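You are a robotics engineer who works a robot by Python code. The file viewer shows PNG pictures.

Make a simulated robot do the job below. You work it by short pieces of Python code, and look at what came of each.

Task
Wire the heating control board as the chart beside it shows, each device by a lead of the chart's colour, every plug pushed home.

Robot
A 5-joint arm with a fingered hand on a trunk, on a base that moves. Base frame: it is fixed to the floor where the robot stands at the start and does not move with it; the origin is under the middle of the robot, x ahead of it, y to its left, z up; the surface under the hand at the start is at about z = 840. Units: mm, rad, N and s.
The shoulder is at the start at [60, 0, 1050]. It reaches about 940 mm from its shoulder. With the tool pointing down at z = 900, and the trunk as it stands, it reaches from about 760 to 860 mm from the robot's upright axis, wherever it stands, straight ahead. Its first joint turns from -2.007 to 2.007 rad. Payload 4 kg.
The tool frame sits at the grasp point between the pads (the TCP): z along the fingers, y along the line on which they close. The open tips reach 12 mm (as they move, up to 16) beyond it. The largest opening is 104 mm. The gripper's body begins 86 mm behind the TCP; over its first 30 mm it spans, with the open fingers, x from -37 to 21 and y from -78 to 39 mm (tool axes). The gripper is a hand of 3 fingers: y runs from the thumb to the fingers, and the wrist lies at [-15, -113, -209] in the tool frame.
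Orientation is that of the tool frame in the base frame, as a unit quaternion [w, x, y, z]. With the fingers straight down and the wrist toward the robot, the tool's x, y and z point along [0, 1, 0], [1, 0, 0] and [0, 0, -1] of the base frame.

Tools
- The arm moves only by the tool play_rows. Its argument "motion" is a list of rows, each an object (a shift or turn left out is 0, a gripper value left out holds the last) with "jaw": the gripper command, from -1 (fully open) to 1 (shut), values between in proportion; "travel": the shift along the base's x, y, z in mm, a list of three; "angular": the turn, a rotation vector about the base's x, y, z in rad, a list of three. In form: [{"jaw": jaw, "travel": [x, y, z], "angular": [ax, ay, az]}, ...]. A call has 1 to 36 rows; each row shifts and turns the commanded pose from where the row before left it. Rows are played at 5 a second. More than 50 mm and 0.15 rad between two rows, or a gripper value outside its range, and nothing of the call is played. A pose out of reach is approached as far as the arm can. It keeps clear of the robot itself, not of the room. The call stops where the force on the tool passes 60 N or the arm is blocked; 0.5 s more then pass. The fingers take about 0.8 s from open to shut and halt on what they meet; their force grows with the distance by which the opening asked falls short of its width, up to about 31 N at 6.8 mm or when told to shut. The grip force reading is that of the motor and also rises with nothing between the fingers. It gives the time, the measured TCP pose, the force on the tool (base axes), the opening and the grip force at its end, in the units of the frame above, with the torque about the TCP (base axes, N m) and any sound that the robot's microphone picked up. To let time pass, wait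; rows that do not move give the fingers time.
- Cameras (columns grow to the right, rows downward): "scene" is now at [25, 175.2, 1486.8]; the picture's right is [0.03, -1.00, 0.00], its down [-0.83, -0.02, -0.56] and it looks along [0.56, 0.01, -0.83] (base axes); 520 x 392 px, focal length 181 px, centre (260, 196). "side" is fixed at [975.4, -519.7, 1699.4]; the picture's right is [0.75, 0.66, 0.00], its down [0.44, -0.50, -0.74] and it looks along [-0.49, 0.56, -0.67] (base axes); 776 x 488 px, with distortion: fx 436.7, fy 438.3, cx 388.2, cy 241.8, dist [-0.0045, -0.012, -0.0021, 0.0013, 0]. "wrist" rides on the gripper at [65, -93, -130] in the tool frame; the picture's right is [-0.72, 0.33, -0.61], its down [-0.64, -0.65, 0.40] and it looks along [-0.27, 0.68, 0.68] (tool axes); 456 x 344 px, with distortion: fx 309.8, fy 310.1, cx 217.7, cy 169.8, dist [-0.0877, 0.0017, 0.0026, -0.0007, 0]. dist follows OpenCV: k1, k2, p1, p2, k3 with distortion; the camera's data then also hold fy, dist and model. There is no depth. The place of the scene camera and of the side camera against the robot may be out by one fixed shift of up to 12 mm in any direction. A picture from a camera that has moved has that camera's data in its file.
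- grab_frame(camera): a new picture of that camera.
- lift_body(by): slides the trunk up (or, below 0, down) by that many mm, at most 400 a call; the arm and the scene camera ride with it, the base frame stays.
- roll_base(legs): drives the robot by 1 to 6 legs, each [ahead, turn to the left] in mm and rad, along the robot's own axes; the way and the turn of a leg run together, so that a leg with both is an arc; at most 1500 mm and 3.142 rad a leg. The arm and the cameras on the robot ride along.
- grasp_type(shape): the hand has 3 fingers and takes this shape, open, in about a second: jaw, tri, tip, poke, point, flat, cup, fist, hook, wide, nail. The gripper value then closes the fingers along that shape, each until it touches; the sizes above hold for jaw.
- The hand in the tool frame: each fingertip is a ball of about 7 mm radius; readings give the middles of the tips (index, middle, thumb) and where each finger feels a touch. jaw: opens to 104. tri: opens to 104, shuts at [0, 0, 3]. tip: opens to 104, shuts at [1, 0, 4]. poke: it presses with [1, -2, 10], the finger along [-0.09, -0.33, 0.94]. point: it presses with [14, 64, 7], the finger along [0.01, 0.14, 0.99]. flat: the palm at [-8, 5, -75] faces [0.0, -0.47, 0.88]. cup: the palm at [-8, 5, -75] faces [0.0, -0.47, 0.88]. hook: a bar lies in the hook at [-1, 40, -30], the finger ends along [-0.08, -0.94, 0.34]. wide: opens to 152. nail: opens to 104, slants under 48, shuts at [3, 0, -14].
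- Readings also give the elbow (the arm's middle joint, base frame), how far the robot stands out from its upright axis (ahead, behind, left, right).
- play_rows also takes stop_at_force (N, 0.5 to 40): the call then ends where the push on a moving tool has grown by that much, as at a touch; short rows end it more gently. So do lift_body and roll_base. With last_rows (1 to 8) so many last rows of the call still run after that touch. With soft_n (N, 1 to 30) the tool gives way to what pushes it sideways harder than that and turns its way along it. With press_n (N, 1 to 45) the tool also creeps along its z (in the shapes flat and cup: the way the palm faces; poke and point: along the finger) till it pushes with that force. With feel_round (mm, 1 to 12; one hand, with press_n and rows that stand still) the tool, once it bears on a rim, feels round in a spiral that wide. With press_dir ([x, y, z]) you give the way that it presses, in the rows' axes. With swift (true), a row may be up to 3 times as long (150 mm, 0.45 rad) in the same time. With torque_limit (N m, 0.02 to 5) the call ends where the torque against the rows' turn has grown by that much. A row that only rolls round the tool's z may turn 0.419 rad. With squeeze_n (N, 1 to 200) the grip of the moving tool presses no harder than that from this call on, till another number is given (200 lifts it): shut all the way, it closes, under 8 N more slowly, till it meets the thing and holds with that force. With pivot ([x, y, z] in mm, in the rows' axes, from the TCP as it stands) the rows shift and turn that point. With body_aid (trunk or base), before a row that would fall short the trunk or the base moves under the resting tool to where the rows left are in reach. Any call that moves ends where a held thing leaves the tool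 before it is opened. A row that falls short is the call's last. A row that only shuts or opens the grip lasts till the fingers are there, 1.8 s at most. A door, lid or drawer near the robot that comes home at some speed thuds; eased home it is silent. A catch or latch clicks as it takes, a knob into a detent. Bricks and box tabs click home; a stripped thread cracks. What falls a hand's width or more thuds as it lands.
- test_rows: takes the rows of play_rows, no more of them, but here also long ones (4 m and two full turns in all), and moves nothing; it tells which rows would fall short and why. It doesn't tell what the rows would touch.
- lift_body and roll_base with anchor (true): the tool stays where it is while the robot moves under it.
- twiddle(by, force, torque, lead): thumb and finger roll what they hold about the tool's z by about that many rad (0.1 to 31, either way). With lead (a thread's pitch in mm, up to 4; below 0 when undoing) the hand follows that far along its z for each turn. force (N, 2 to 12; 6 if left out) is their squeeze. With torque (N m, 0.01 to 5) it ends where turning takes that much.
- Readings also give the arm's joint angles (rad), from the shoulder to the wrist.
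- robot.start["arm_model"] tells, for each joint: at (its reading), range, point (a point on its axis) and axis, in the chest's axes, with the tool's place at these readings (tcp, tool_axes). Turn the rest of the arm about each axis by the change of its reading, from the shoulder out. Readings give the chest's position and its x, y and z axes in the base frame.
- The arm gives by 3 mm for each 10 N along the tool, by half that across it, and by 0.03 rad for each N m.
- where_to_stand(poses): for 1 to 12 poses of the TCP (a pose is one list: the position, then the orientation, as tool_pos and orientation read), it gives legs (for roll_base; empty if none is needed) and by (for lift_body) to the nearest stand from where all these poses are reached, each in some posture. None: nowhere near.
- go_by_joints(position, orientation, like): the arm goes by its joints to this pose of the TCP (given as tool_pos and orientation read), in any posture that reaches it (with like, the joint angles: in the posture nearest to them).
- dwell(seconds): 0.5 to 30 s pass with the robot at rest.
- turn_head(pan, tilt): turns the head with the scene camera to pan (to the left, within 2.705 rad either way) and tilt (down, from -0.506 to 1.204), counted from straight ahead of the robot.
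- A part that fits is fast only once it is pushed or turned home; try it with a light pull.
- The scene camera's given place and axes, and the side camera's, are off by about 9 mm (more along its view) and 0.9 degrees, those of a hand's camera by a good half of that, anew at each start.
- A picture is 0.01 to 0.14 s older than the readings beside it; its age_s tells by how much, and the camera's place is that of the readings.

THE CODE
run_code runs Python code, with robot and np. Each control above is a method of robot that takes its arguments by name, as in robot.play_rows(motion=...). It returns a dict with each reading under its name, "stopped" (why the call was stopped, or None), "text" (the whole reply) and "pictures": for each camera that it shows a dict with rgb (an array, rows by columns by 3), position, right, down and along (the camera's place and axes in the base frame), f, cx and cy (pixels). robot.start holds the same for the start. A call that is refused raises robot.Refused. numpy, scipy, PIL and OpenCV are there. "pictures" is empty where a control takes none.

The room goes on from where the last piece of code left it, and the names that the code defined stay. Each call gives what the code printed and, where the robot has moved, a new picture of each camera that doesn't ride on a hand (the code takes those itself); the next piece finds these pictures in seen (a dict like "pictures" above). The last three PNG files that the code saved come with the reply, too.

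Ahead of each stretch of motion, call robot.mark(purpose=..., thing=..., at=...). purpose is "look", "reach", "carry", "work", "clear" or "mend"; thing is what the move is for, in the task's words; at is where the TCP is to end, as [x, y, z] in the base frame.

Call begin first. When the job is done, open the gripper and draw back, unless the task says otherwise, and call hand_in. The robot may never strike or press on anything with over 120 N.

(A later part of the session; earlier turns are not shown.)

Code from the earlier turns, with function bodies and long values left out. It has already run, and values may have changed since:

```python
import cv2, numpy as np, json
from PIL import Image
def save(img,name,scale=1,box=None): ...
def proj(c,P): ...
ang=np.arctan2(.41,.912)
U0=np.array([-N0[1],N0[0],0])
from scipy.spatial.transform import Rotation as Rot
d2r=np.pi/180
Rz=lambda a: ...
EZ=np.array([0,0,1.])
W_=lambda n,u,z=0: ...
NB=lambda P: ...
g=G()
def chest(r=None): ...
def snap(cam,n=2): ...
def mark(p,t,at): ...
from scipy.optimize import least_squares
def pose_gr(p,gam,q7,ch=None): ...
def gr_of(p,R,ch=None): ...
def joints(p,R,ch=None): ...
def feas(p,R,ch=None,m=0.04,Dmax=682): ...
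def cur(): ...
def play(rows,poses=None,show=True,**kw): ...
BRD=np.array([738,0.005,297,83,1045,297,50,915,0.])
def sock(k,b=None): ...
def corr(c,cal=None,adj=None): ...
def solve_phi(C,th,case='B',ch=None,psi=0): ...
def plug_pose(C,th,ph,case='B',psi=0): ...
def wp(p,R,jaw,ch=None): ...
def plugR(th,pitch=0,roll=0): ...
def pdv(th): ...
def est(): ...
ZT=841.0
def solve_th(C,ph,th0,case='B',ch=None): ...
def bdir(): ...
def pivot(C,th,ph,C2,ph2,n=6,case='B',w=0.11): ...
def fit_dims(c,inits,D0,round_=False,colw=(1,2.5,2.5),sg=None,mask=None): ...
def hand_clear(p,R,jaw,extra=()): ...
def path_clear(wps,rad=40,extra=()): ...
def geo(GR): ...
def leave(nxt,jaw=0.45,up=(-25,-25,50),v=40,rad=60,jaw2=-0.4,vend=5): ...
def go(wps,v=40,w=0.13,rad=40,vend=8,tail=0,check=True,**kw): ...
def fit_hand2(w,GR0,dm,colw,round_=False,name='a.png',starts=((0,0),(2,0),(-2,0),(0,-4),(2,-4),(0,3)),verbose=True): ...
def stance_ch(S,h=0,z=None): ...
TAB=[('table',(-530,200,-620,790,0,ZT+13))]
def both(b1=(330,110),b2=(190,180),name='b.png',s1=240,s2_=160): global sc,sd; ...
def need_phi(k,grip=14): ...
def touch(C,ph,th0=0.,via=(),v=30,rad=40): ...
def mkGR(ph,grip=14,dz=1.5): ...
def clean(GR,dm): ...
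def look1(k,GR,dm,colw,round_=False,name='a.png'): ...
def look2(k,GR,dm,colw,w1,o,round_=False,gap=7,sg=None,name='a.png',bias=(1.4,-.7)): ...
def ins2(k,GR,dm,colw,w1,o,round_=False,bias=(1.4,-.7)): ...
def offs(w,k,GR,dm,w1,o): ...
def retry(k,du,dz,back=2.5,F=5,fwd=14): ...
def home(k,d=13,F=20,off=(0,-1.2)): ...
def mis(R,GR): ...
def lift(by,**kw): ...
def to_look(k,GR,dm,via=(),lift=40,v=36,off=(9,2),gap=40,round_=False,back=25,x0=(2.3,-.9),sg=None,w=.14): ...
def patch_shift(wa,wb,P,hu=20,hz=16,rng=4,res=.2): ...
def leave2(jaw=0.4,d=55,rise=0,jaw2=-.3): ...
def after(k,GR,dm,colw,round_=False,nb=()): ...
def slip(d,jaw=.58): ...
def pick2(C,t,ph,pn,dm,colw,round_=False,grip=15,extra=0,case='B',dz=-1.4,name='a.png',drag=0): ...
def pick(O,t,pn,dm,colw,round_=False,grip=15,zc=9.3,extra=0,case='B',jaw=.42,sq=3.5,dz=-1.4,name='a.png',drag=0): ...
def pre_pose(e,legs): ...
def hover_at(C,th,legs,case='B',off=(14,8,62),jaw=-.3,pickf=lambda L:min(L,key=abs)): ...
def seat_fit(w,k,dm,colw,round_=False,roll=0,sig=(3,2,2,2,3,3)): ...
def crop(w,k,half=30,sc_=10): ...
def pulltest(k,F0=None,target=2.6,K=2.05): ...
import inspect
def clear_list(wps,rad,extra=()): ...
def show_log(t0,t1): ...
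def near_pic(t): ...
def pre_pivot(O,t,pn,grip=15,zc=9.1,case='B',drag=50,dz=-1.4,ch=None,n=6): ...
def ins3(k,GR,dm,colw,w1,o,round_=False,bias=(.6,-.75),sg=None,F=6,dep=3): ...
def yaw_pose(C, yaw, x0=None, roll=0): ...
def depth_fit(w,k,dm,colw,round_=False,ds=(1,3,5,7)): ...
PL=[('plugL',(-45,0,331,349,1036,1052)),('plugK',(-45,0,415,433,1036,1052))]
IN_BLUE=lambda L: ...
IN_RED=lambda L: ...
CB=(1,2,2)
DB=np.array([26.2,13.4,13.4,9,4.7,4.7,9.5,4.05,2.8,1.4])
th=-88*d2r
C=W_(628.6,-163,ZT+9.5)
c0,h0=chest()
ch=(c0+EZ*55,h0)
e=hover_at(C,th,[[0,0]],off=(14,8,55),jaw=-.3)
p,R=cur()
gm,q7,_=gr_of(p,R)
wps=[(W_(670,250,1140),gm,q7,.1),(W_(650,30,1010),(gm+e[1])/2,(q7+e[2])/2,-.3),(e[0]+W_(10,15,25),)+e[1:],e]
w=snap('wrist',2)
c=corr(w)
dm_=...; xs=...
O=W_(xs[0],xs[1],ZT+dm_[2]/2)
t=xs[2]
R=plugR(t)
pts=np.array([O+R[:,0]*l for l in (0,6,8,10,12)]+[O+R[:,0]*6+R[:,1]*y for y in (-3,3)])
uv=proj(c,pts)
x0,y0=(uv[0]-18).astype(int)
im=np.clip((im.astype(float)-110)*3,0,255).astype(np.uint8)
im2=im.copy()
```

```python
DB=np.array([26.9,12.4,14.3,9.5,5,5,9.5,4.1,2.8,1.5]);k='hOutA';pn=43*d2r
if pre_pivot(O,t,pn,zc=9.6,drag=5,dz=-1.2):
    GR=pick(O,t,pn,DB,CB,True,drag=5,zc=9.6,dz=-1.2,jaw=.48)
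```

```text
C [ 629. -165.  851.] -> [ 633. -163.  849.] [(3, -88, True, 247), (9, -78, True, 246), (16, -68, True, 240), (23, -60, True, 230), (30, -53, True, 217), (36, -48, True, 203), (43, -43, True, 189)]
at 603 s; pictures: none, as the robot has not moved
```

```python
def grab(O,t,grip=14.5,zc=9.6,jaw=.45,sq=8,case='B',pickf=lambda L:min(L,key=abs),up=26,dth=0):
    C=O-grip*pdv(t);C[2]=ZT+zc;ph=pickf(solve_phi(C,t+dth,case));p,R=plug_pose(C,t+dth,ph,case);print('pick phi',ph/d2r)
    mark('reach',g.thing,p)
    go([wp(p+EZ*up,R,jaw),wp(p,R,jaw)],v=22,rad=12,vend=2)
    play([{'jaw':1}],squeeze_n=sq);return C,ph
def touch2(C,ph0,ph1,via,rads,th0=0.,v=36,lift=45):
    p,R=cur();gm,q7,_=gr_of(p,R);g.cmd=None;t=solve_th(C,ph0,th0);p1,R1=plug_pose(C,t,ph0)
    e=wp(p1,R1,1);wps=([(p+EZ*lift,gm,q7,1)] if lift else [])+[(x,(gm*(1-s)+e[1]*s),(q7*(1-s)+e[2]*s),1) for x,s in via]+[(p1+EZ*36+pdv(t)*10,)+e[1:],e]
    print('clear',path_clear(wps,rads,TAB[:0]),'th',t/d2r)
    go(wps,v=v,rad=rads,vend=5)
    return pivot(C,t,ph0,C-EZ*1.0+pdv(t+np.pi/2)*4,ph1,n=3,w=.12)
C,ph=grab(O,t,jaw=.48)
CT_=W_(655,200,ZT+9.3);print(solve_th(CT_,25*d2r,0)/d2r,solve_th(CT_,43*d2r,0)/d2r)
mark('carry',g.thing,sock(k)-bdir()*25)
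p,R=cur();gm,q7,_=gr_of(p,R);g.cmd=None
t1=solve_th(CT_,25*d2r,0);e=wp(*plug_pose(CT_,t1,25*d2r),1)
go([(p+W_(8,10,55),gm,q7,1),(W_(655,40,950),(gm+e[1])/2,(q7+e[2])/2,1),(e[0]+EZ*60+W_(0,-10,0),)+e[1:]],v=36,rad=[28,80],vend=10)
w=snap('wrist',1);save(w['rgb'],'b.png',2);GR=fit_hand2(w,mkGR(ph,14.5,2),DB,CB,True,starts=((0,0),(0,-5),(2,0),(0,-10)));both((400,170),(215,170),name='c.png',s1=170,s2_=130)
```

```text
pick phi 2.5651942913616086
t 603.9 stop: None | tcp nuz [ 629.  -165.1  853.8] F nuz [ 0.   0.3 -0.4] w 26.6 gf 0.1 | base [ 209.9 -164.  1293.7] -6.8 q [-0.101  1.101  2.351 -0.955 -0.073]
   >> joints allow a turn about the tool's z of: [0.0, 0.0]
   err nuz [-1.3  0.2 -0.1] rot [ 0.08  0.09 -0.05]
t 605.4 stop: None | tcp nuz [ 629.1 -164.9  853.6] F nuz [0.1 0.3 0.1] w 9.5 gf 8.0 | base [ 210.  -164.  1293.6] -6.8 q [-0.101  1.101  2.351 -0.955 -0.073]
   >> mean force: [0.02, -0.16, -0.03] | touch: [[1.1, 7.1, 3.5], -, [-0.8, -6.1, 3.8]] | joints allow a turn about the tool's z of: [0.0, 0.0]
-15.623190323324293 -1.4198507195469066
t 608.5 stop: None | tcp nuz [655.9 191.5 914.2] F nuz [0.5 0.6 0. ] w 9.4 gf 8.0 | base [ 210.  -163.8 1293.6] -6.8 q [-0.89   0.969  2.011 -0.595 -0.66 ]
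   >> touch: [[1.0, 7.0, 3.4], -, [0.1, -6.5, 3.1]] | joints allow a turn about the tool's z of: [0.0, 0.0]
   err nuz [1.5 0.3 0.7] rot [-0.3   0.1  -0.02]
pinch in plug [-14.    0.    2.6] phi 2.3 yaw 1.4 roll -3.0 rms 0.14 n 67 scores [np.float64(0.9), np.float64(0.9), np.float64(0.9), np.float64(0.89)] tips [[-22.8, 0.1, 6.9], [-22.9, -0.1, 6.6], [-22.9, 0.1, 7.0]]
at 608 s; pictures: scene, side, b.png, a.png, c.png
```

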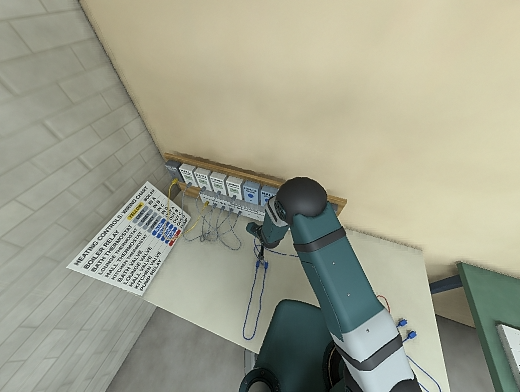

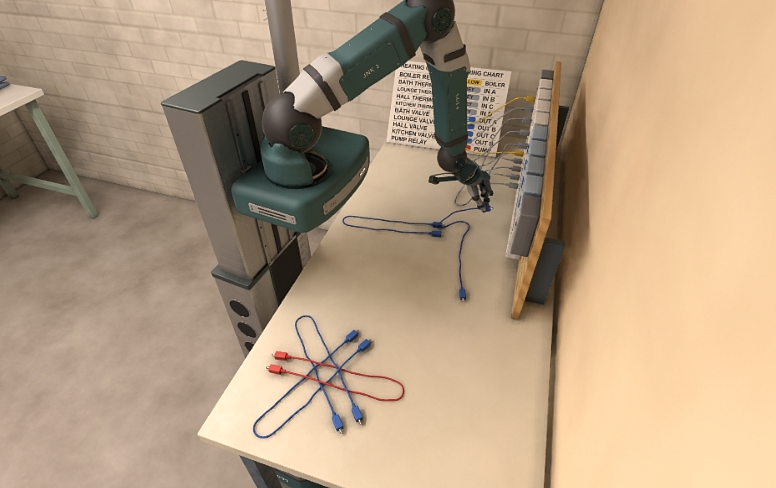

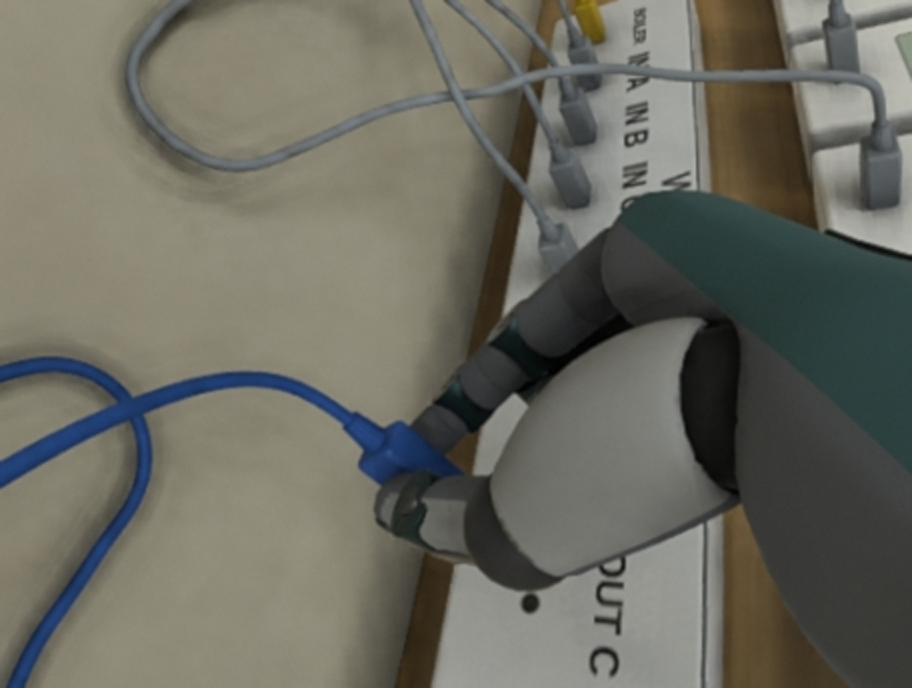

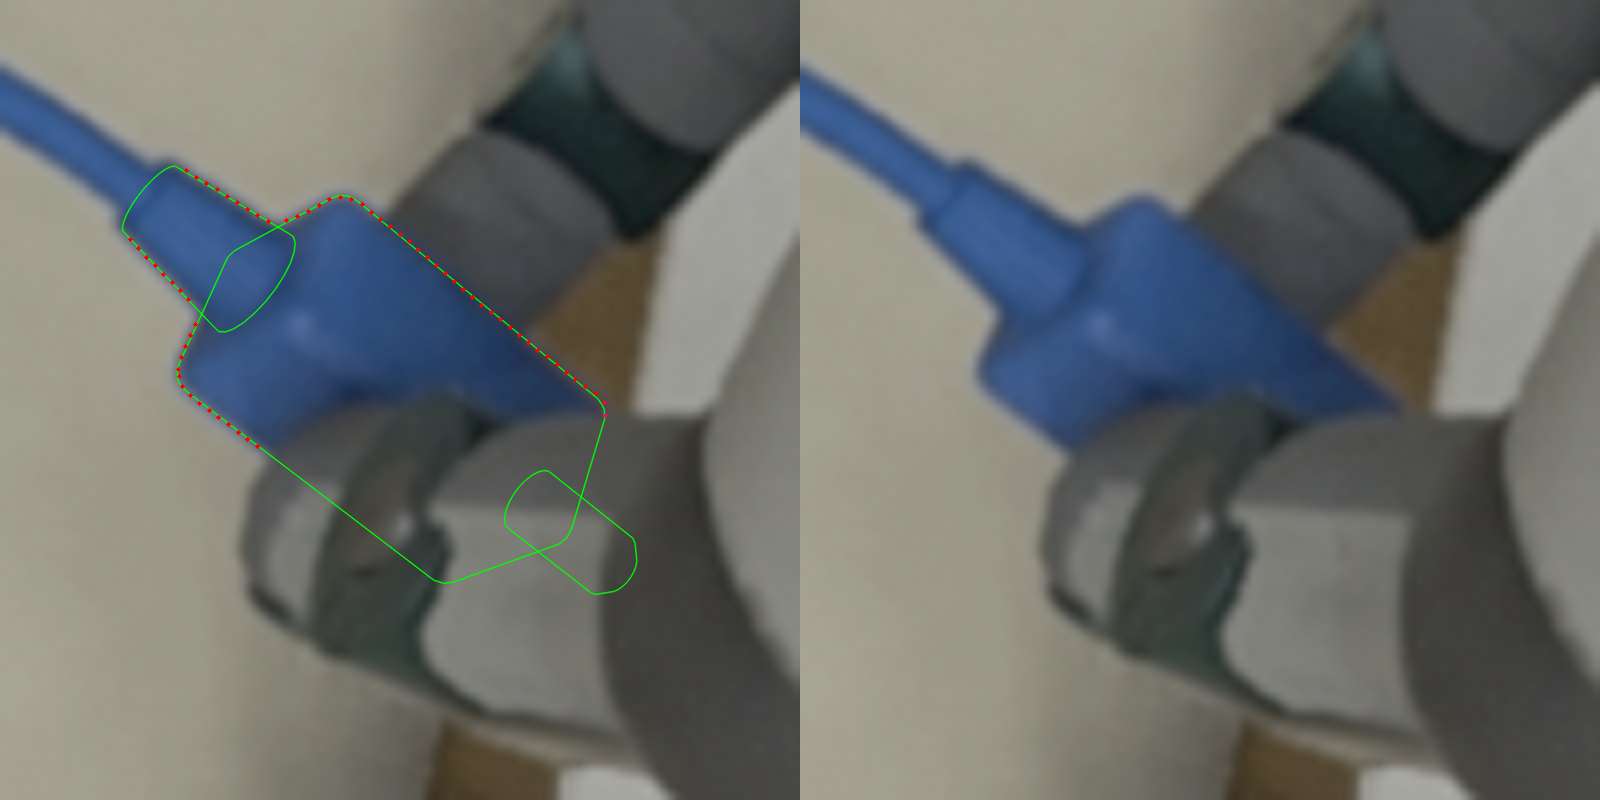

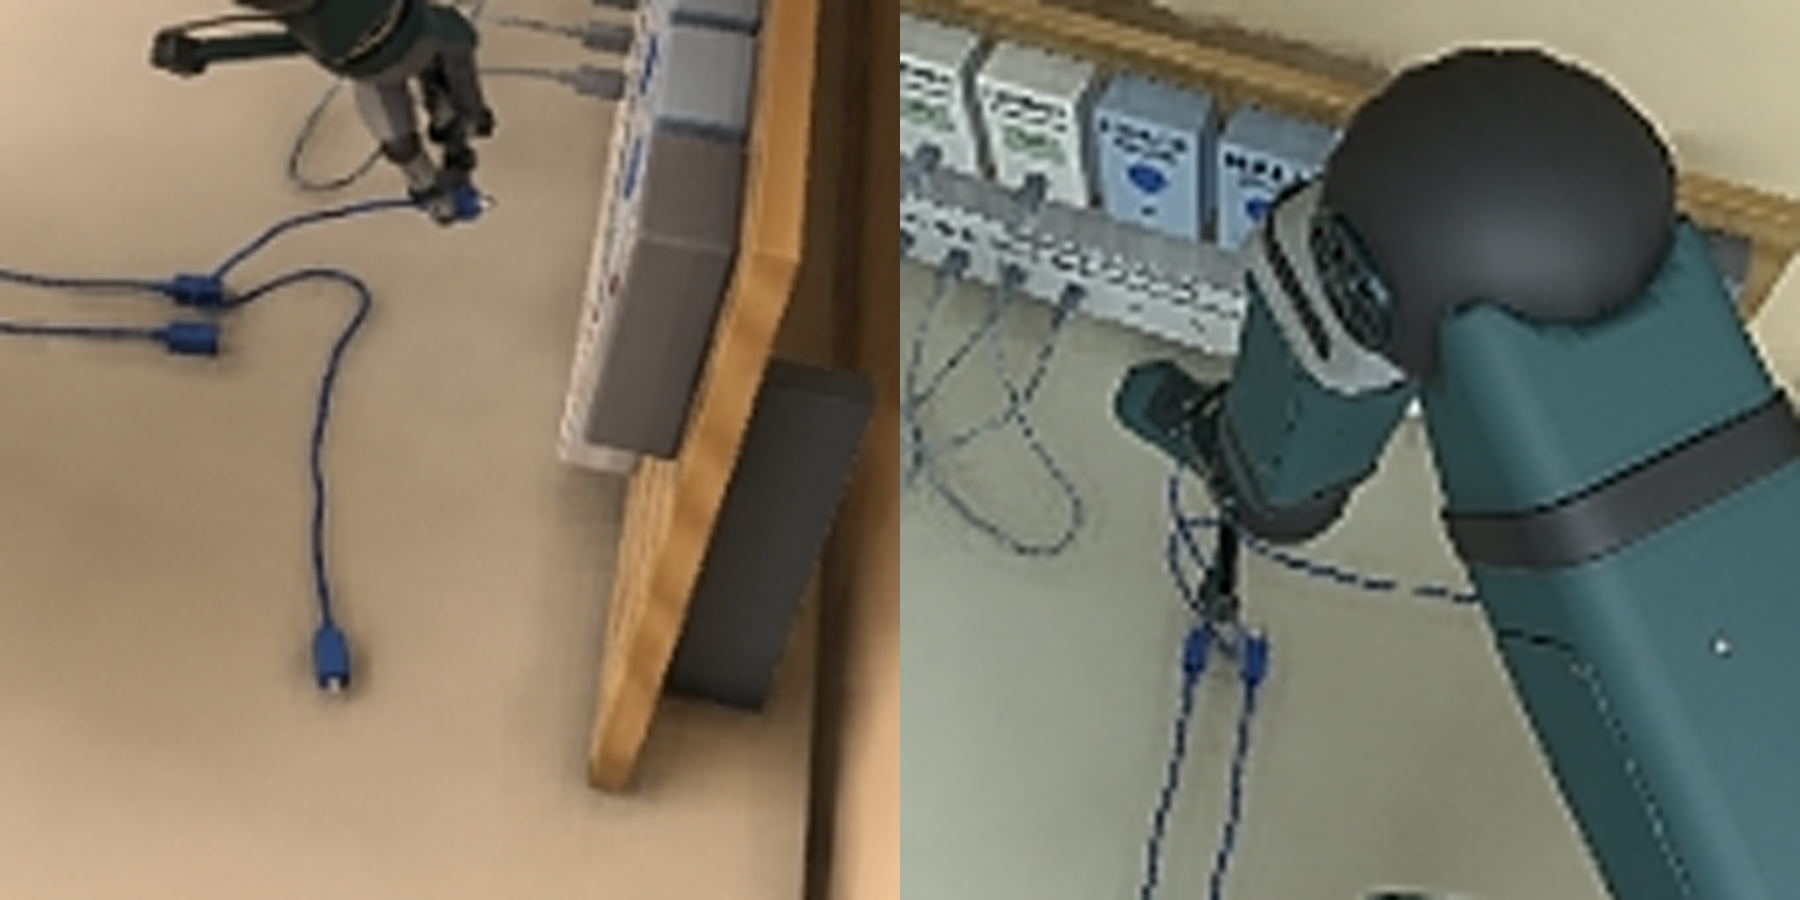

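```python
CT_=W_(668,215,ZT+9.7);t1=solve_th(CT_,25*d2r,0);e=wp(*plug_pose(CT_,t1,25*d2r),1)
wps=[(e[0]+EZ*22+pdv(t1)*5,)+e[1:],e];t_=t1
for ph_,dz_ in ((31,-.6),(37,-1.1),(43,-1.3)):
    Cs=CT_+EZ*dz_+U0*(ph_-25)*.3;t_=solve_th(Cs,ph_*d2r,t_);wps.append(wp(*plug_pose(Cs,t_,ph_*d2r),1))
print(path_clear(wps,[12,3,3,3,3]))
go(wps,v=22,w=.12,rad=[12,3,3,3,3],vend=5)
w=snap('wrist',1);GR=fit_hand2(w,mkGR(41*d2r,14,2),DB,CB,True,starts=((0,0),(0,-5),(2,0),(0,-10)))
if geo(GR)>33*d2r:
    play([{'jaw':1}],squeeze_n=16,show=False)
    to_look(k,clean(GR,DB),DB,lift=35,back=0,round_=True,v=24)
    w1,GR,o=look1(k,GR,DB,CB,True);g.w1=w1;print(o,g.r['gripper_force']);save(w1['rgb'],'b.png',2)
```

```text
(46.7, 'hub', array([-13.,  35., -22.]))
t 610.7 stop: None | tcp nuz [664.  220.7 852.2] F nuz [-0.4 -0.   0.6] w 9.9 gf 7.8 | base [ 210.  -163.9 1293.6] -6.8 q [-0.939  1.239  1.866 -0.913 -0.991]
   >> touch: [[0.5, 5.8, 2.6], -, [0.1, -6.9, 2.1]] | joints allow a turn about the tool's z of: [0.0, 0.0]
   err nuz [-2.1 -0.7  0. ] rot [ 0.31  0.07 -0.07]
pinch in plug [-14.4   0.1   0.9] phi 40.3 yaw 2.3 roll -3.1 rms 0.26 n 43 scores [np.float64(0.72), np.float64(0.72), np.float64(0.72), np.float64(0.7)] tips [[-17.1, -0.2, 19.5], [-16.9, 0.0, 19.6], [-17.2, -0.1, 19.7]]
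clear (55.9, 'hub', array([  0., -14.,   3.])) mis [ 2.7 -0.   0. ]
t 613.5 stop: None | tcp nuz [671.2 280.9 919.4] F nuz [-0.3  0.3  0.6] w 7.5 gf 15.6 | base [ 210.  -163.9 1293.6] -6.8 q [-0.995  1.079  1.838 -0.73  -0.915]
   >> touch: [[4.9, 6.0, 2.7], -, [3.8, -6.7, 1.6]] | joints allow a turn about the tool's z of: [0.0, 0.0]
   err nuz [-1.5 -1.1 -0.9] rot [ 0.28 -0.06  0.1 ]
pinch in plug [-10.9   0.1   4.4] phi 46.0 yaw -0.9 roll -0.6 rms 0.29 n 46 scores [np.float64(0.65), np.float64(0.27), np.float64(0.09)] tips [[-10.5, -1.3, 21.1], [-14.2, -1.1, 17.4], [-21.6, -0.3, 20.4]]
    hOutA du -0.7 dz 2.4 area 35 size 6.8 x 6.6 True
  tip-model [-43.8   7.9  -3.1] mis [ 3.  -5.7  0.3]
[-0.728  2.403] 15.6
at 614 s; pictures: scene, side, a.png, b.png
```

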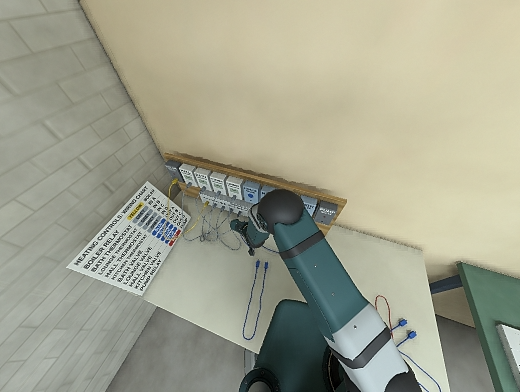

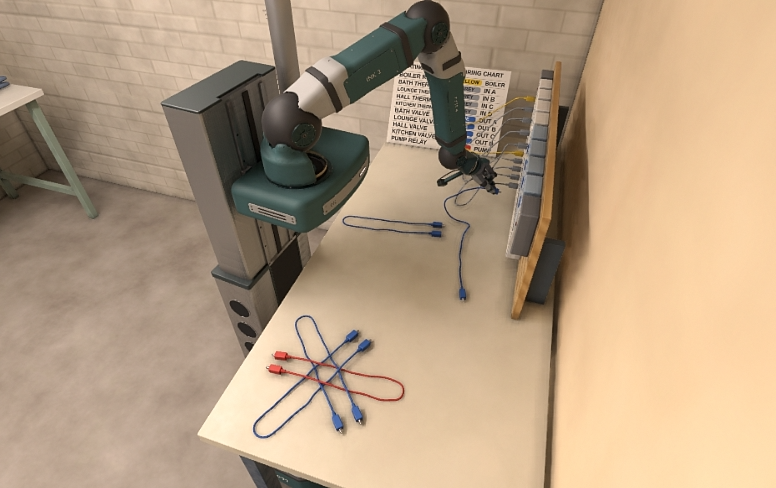

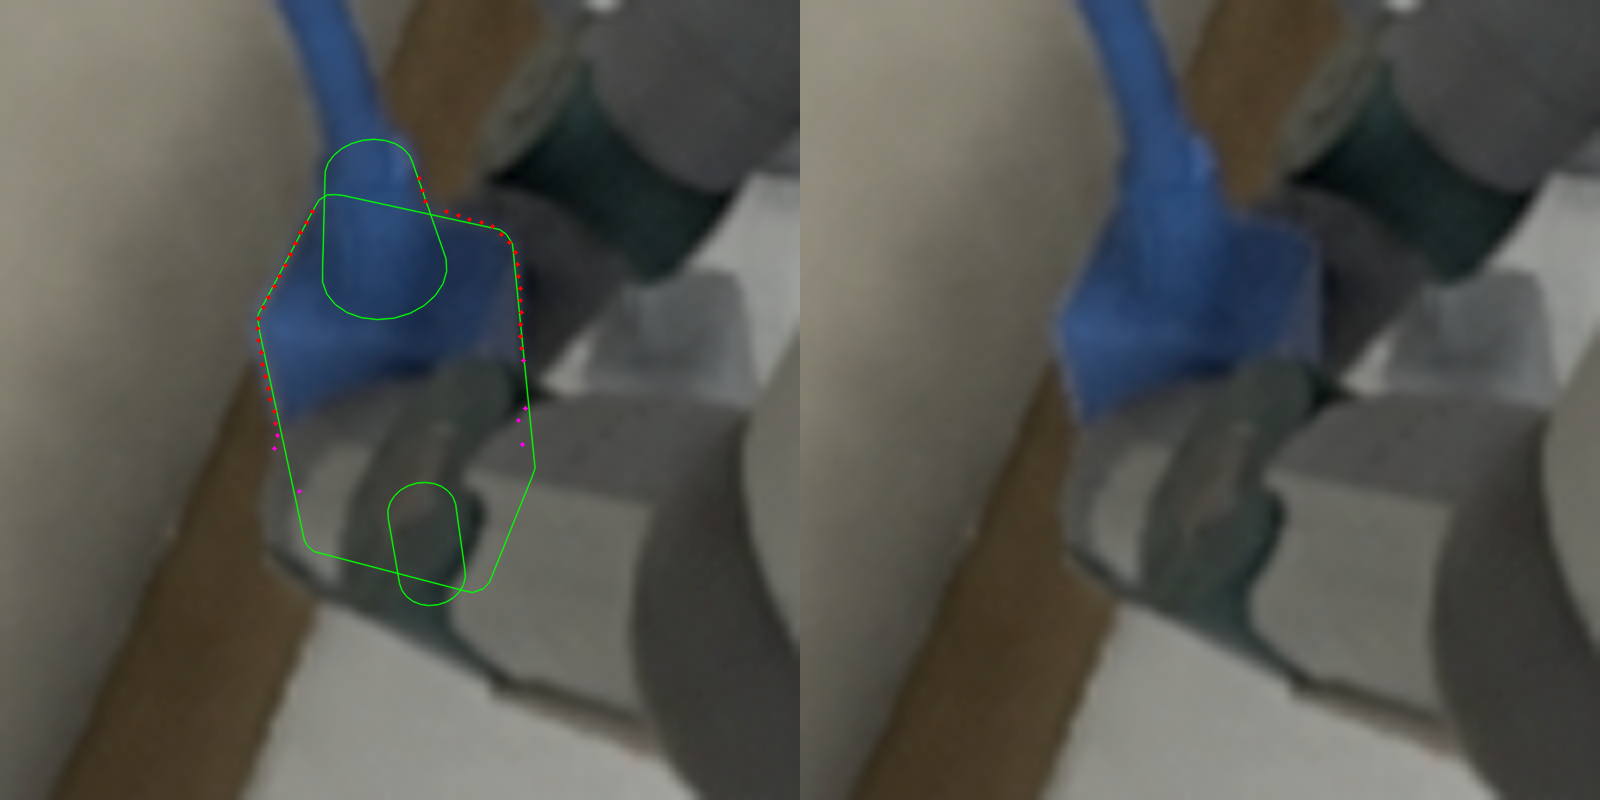

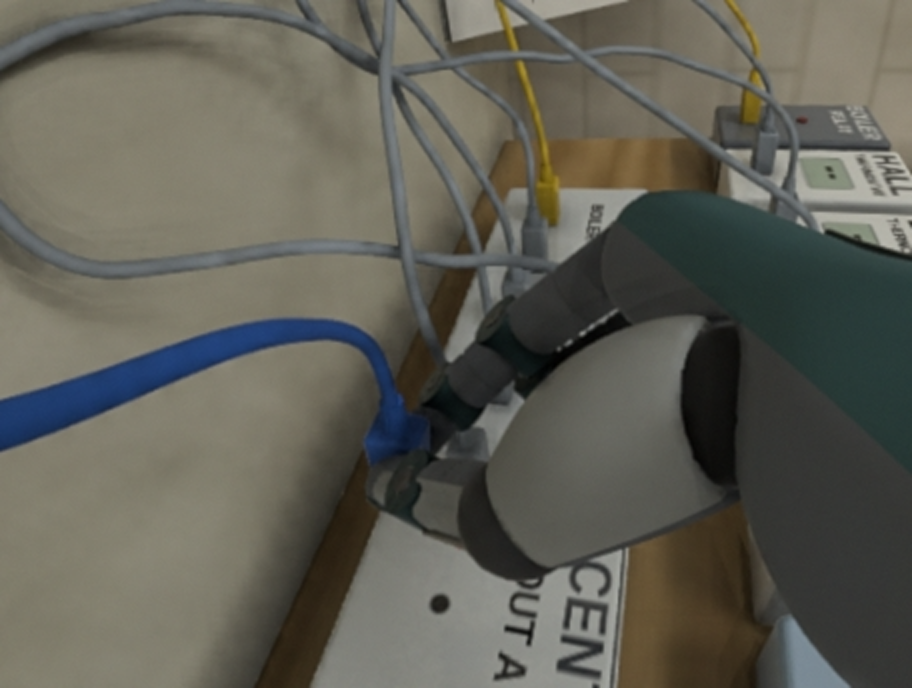

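```python
show_log(608,615)
src=inspect.getsource(fit_hand2).replace("Cc=np.array([0.5,np.mean(ys),3.4])","Cc=pinch_c(w,ys)")
def pinch_c(w,ys=None):
    tc=w['r'].get('touch');ft=np.array(w['r']['fingertips']);y=np.mean(ys) if ys is not None else -1
    if tc and tc[0] and tc[2]:
        x=(tc[0][0]+tc[2][0]+ft[0,0]+ft[2,0])/4;z=(tc[0][2]+tc[2][2]+ft[0,2]+ft[2,2])/4
        return np.array([x,y,z])
    return np.array([.5,y,3.4])
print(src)
```

```text
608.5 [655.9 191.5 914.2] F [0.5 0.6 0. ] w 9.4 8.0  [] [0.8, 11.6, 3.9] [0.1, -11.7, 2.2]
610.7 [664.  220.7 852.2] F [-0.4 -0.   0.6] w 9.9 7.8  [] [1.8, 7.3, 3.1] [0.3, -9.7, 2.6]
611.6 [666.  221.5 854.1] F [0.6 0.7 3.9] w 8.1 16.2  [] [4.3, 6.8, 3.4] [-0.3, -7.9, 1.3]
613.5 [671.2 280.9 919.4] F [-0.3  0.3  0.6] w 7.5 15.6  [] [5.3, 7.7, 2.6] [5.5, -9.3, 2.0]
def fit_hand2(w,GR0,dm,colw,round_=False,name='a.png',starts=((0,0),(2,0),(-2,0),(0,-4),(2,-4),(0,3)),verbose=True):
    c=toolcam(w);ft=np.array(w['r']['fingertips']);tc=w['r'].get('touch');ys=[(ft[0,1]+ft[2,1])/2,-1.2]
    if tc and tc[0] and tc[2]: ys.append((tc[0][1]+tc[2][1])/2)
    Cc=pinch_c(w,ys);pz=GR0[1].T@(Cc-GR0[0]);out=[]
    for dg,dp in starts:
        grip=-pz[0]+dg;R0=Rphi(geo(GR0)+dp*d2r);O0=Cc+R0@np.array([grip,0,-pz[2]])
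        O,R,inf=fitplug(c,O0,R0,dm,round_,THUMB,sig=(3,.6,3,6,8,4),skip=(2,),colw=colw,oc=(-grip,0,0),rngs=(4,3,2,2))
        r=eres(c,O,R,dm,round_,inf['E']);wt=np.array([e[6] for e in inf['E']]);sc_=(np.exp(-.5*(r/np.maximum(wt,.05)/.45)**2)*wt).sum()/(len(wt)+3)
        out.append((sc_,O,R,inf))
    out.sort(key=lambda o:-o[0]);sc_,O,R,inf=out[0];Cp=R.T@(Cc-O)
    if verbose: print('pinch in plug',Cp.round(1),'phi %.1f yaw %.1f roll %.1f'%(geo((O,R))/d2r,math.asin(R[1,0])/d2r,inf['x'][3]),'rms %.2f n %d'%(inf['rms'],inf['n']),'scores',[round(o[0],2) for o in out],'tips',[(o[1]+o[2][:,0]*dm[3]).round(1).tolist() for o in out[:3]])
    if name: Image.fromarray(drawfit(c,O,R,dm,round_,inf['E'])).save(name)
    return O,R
at 614 s; pictures: none, as the robot has not moved
```

```python
import linecache
def redefine(name,src):
    fn='<re_%s_%d>'%(name,len(linecache.cache));linecache.cache[fn]=(len(src),None,src.splitlines(True),fn);exec(compile(src,fn,'exec'),globals())
redefine('fit_hand2',src)
GR=fit_hand2(w1,GR,DB,CB,True,starts=((0,0),(0,-3),(0,3),(2,0),(-2,0)),name=None)
ok=ins3(k,GR,DB,CB,w1,o,True,bias=(.5,-.6))
if ok: GR=after(k,g.GR,DB,CB,True)
```

```text
pinch in plug [-14.1   0.2   2.1] phi 47.8 yaw 1.4 roll -0.2 rms 0.25 n 49 scores [np.float64(0.66), np.float64(0.65), np.float64(0.65), np.float64(0.64), np.float64(0.64)] tips [[-9.5, -0.4, 21.1], [-9.7, -0.5, 21.3], [-9.5, -0.4, 21.3]]
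planned mis [ 5.6 -0.   0. ]
t 614.7 stop: None | tcp nuz [707.4 271.6 922.2] F nuz [-0.5 -0.8  0.7] w 7.5 gf 16.2 | base [ 210.1 -163.9 1293.6] -6.8 q [-0.942  1.133  1.803 -0.864 -0.993]
   >> touch: [[4.6, 6.1, 4.3], -, [4.2, -7.3, 1.7]] | joints allow a turn about the tool's z of: [0.0, 0.0]
   err nuz [-2.  -0.5 -1.2] rot [-0.25  0.42  0.15]
pinch in plug [-14.7   0.    1.8] phi 45.4 yaw 0.4 roll -2.3 rms 0.19 n 46 scores [np.float64(0.66), np.float64(0.65), np.float64(0.64)] tips [[-11.1, -0.5, 21.1], [-11.1, -0.4, 21.2], [-11.2, -0.4, 21.3]]
  align [   0.5    -1.      0.85 1019.56] True tip-model [-5.4  0.3  1.9] aim [0.3 0.8] need [-0.  -1.1] mis [5.3 2.  0. ]
t 616.4 stop: stopped in row 6: the force on the tool changed by as much as was asked; the commanded pose now lies on the row's line, as far along as the tool got | tcp nuz [719.1 270.6 921.4] F nuz [ 0.2  1.7 -0.3] w 7.7 gf 15.5 | base [ 209.9 -163.5 1293.6] -6.8 q [-0.929  1.14   1.777 -0.843 -0.993]
   >> touch: [[4.9, 5.8, 2.7], -, [3.7, -7.2, 2.8]] | joints allow a turn about the tool's z of: [0.0, 0.0] | stopped in row 6: the force on the tool changed by as much as was asked; the commanded pose now lies on the row's line, as far along as the tool got
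   err nuz [-10.7  -1.1  -1. ] rot [-0.03  0.09  0.68]
  rise 0.6 tip-socket [ 3.8 -2.2  0.9]
pinch in plug [-15.2   0.1   1.5] phi 45.8 yaw 1.6 roll -2.8 rms 0.29 n 48 scores [np.float64(0.63), np.float64(0.63), np.float64(0.63), np.float64(0.62)] tips [[-11.6, -0.0, 21.3], [-11.6, 0.0, 21.6], [-10.8, 0.2, 21.4]]
tip-socket [ 4.2 -1.8  1.2] mis [2.5 1.9 0.7] cam [ 6.5 -1.1  1.1] align [  4.     4.     0.09 739.  ] []
at 616 s; pictures: scene, side, a.png, b.png
```

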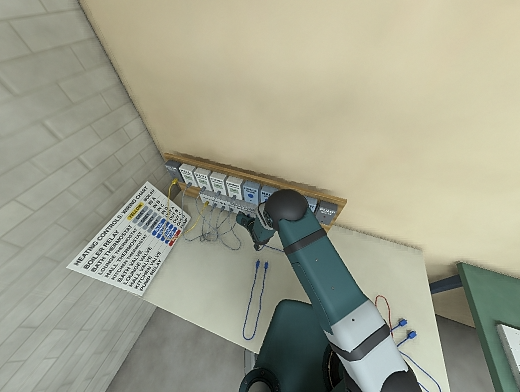

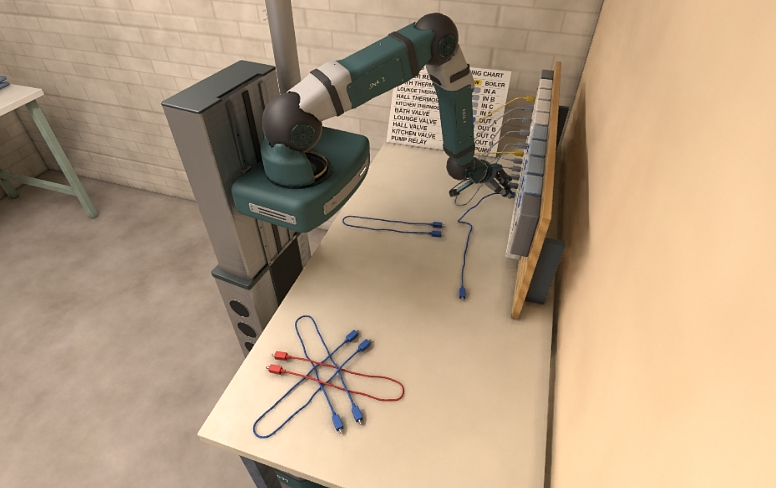

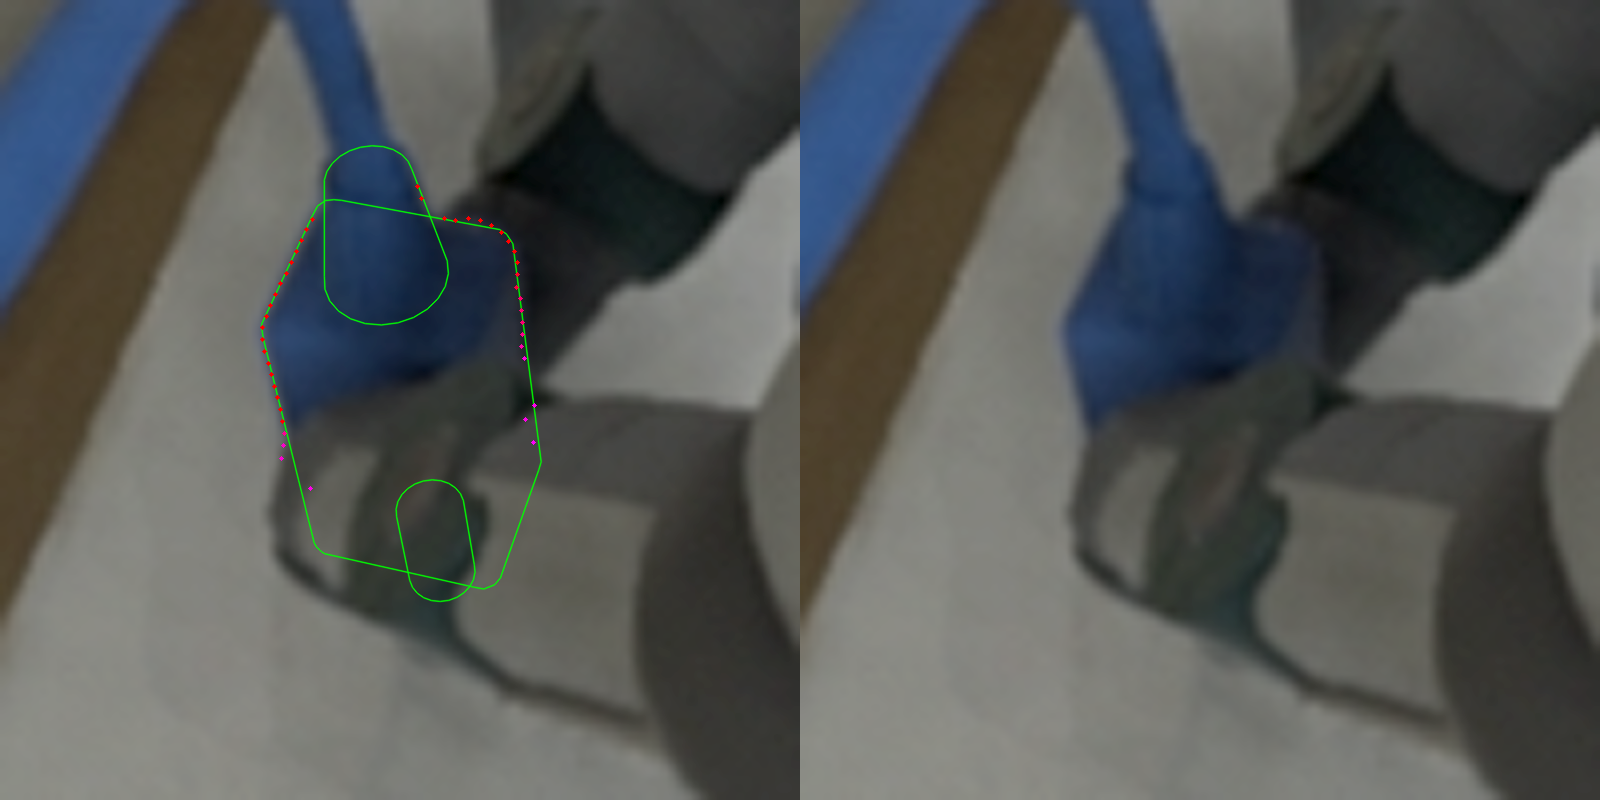

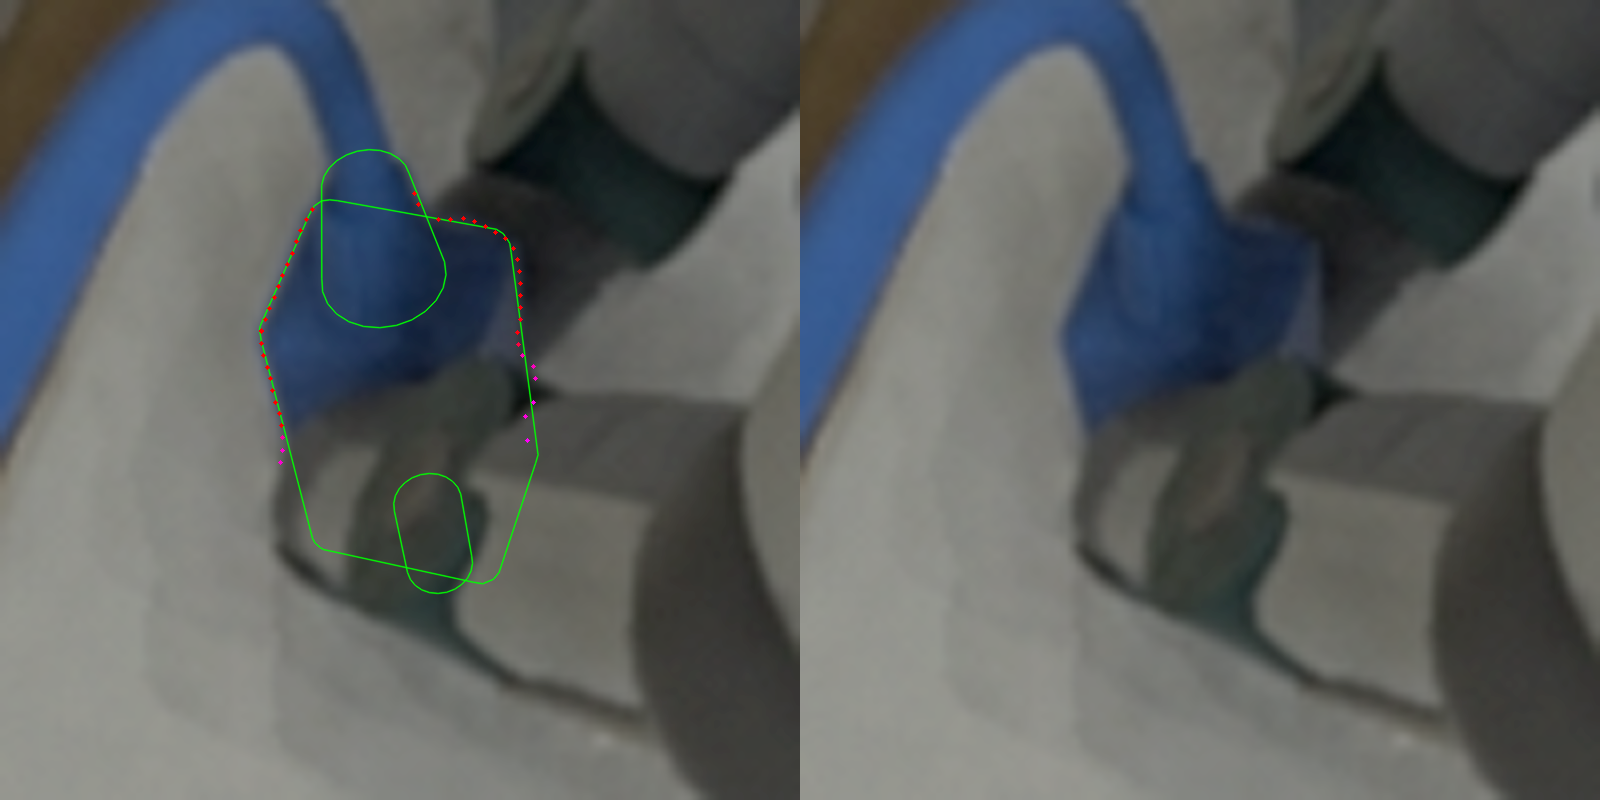

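```python
s=home(k,12,off=(0.8,-0.8));print('snap',s,g.r['fingertips'],NB(np.array(g.r['torque'])))
if s:
    r=pulltest(k,target=3.5,K=1.95)
    w=leave(True,jaw=.5,jaw2=0.2,up=(-28,-28,50));Image.fromarray(seat_fit(w,k,DB,CB,True,sig=(3,2,2,10,3,3))).save('a.png');save(w['rgb'],'b.png',2)
else: GR=after(k,GR,DB,CB,True)
```

```text
t 618.4 stop: None | tcp nuz [723.  273.9 922.1] F nuz [-20.4   6.3   1.8] w 6.0 gf 30.5 | base [ 208.3 -164.5 1292.9] -6.7 q [-0.925  1.145  1.759 -0.829 -0.99 ]
   >> touch: [[1.9, 7.0, 3.1], -, [5.8, -6.7, 1.4]] | joints allow a turn about the tool's z of: [0.0, 0.0]
   err nuz [-8.   1.1  2.3] rot [0.16 0.12 0.37]
snap False [[2.1, 7.7, 2.6], [-9.1, -1.7, -57.4], [6.1, -6.5, 2.1]] [0.044 0.123 0.15 ]
pinch in plug [-11.7   0.3   1.1] phi 50.1 yaw -2.3 roll 9.4 rms 0.20 n 53 scores [np.float64(0.54), np.float64(0.54), np.float64(0.53), np.float64(0.53)] tips [[-8.7, -1.1, 19.3], [-8.5, -0.8, 19.3], [-8.8, -1.1, 19.2]]
tip-socket [4.7 0.6 0.9] mis [14.7 -2.6 -3.5] cam [6.2 1.5 0.9] align [ -3.25   4.     0.29 890.69] []
at 618 s; pictures: scene, side, b.png
```

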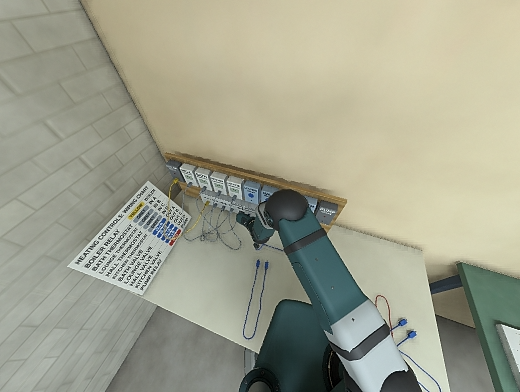

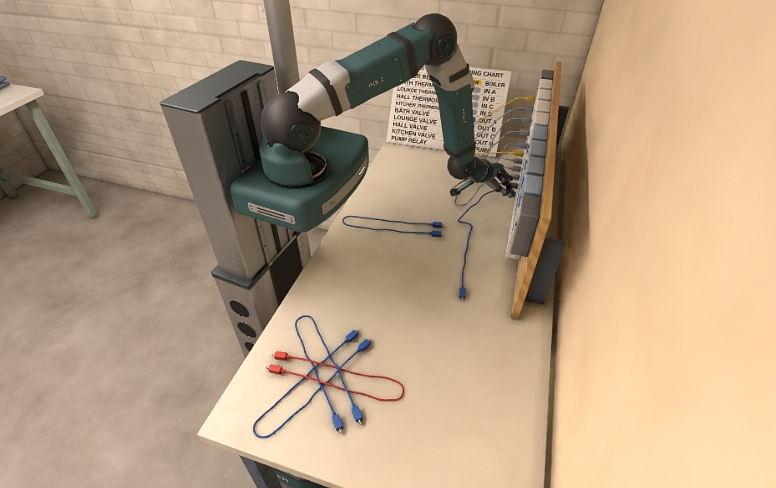

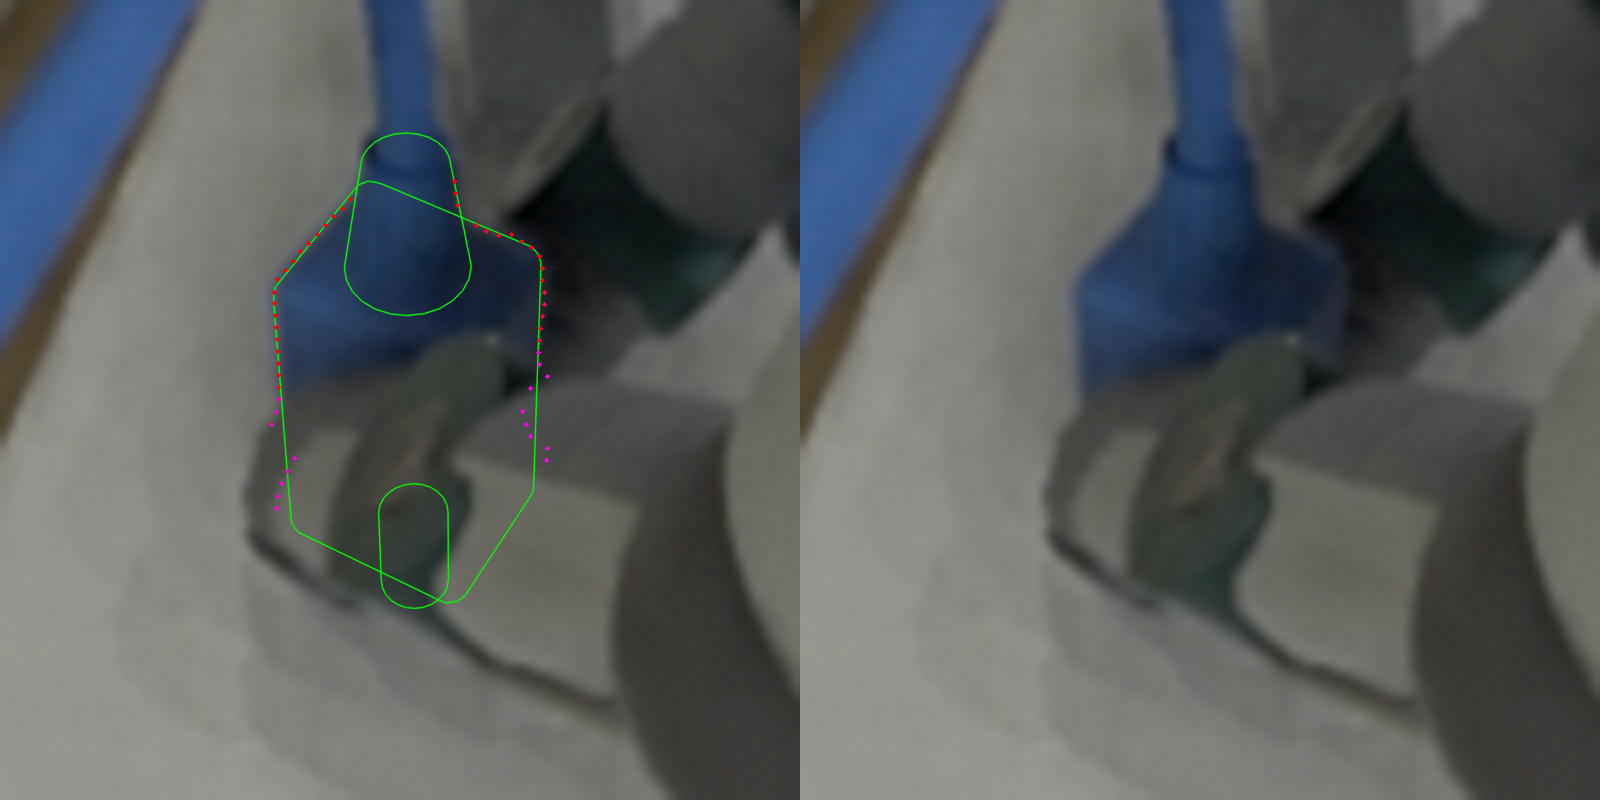

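```python
def turned(R0,C,ct,yaw,sg=(4,8,.3),roll=0,pitch=0):
    # pose with the tool point ct at C, turned from R0 by yaw about the vertical; roll and pitch as small as the arm allows
    gm,q7,_=gr_of(C-R0@ct,R0);Rb=Rz(ang-BRD[1])
    def ps(x):
        p=C-R0@ct
        for i in range(4): R=pose_gr(p,x[0],x[1]);p=C-R@ct
        return p,R
    f=lambda x:Rb.T@Rot.from_matrix(ps(x)[1]@R0.T).as_rotvec()/d2r*[1,-1,1]
    s=least_squares(lambda x:(f(x)-[roll,pitch,yaw])/np.array(sg),[gm,q7]);print('  turn roll,pitch,yaw',f(s.x).round(1));return ps(s.x)
pe,Re=est();r0=[r for r in g.log if abs(r['time_s']-616.4)<.05][0];p00=np.array(r0['tool_pos']);ct=np.array([4.3,-.8,2.8])
C0=p00+Re@ct;print(NB(C0),NB(pe+Re@ct),NB(sock(k)))
p2,R2=turned(Re,C0+W_(.5,0.5,0),ct,6)
mark('mend',g.thing,p2)
go([wp(p2,R2,1)],v=6,w=.05,vend=3,tail=1)
print(NB(np.array(g.r['torque'])),g.r['fingertips'])
GR=after(k,mkGR(50*d2r,14,1.5),DB,CB,True)
```

```text
[718.201 270.241 916.288] [726.156 273.1   915.838] [738.392 272.299 914.441]
  turn roll,pitch,yaw [-3.6 10.3  6. ]
t 619.7 stop: None | tcp nuz [722.2 271.9 922.1] F nuz [ 0.1  4.4 -1.8] w 6.0 gf 31.0 | base [ 211.8 -163.6 1293.9] -6.8 q [-0.935  1.189  1.775 -0.974 -1.182]
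   >> touch: [[1.9, 7.0, 3.5], -, [6.2, -5.3, 1.1]] | joints allow a turn about the tool's z of: [0.0, 0.0] | heard: snap
   err nuz [3.6 0.5 0.7] rot [ 0.53 -0.12 -0.22]
[0.008 0.018 0.1  ] [[0.5, 7.1, 2.6], [-9.1, -1.7, -57.4], [7.4, -7.3, 1.3]]
pinch in plug [-12.2   0.3   1.3] phi 56.7 yaw -3.0 roll 9.4 rms 0.37 n 54 scores [np.float64(0.35), np.float64(0.25), np.float64(0.21), np.float64(0.18)] tips [[-6.8, -1.4, 20.9], [-8.5, -0.8, 20.0], [-12.3, -0.2, 18.4]]
tip-socket [5.1 0.1 2.1] mis [11.4  0.7  2.1] cam [7.4 0.6 3. ] align [  4.     3.     0.26 919.44] []
at 620 s; pictures: scene, side, b.png
```

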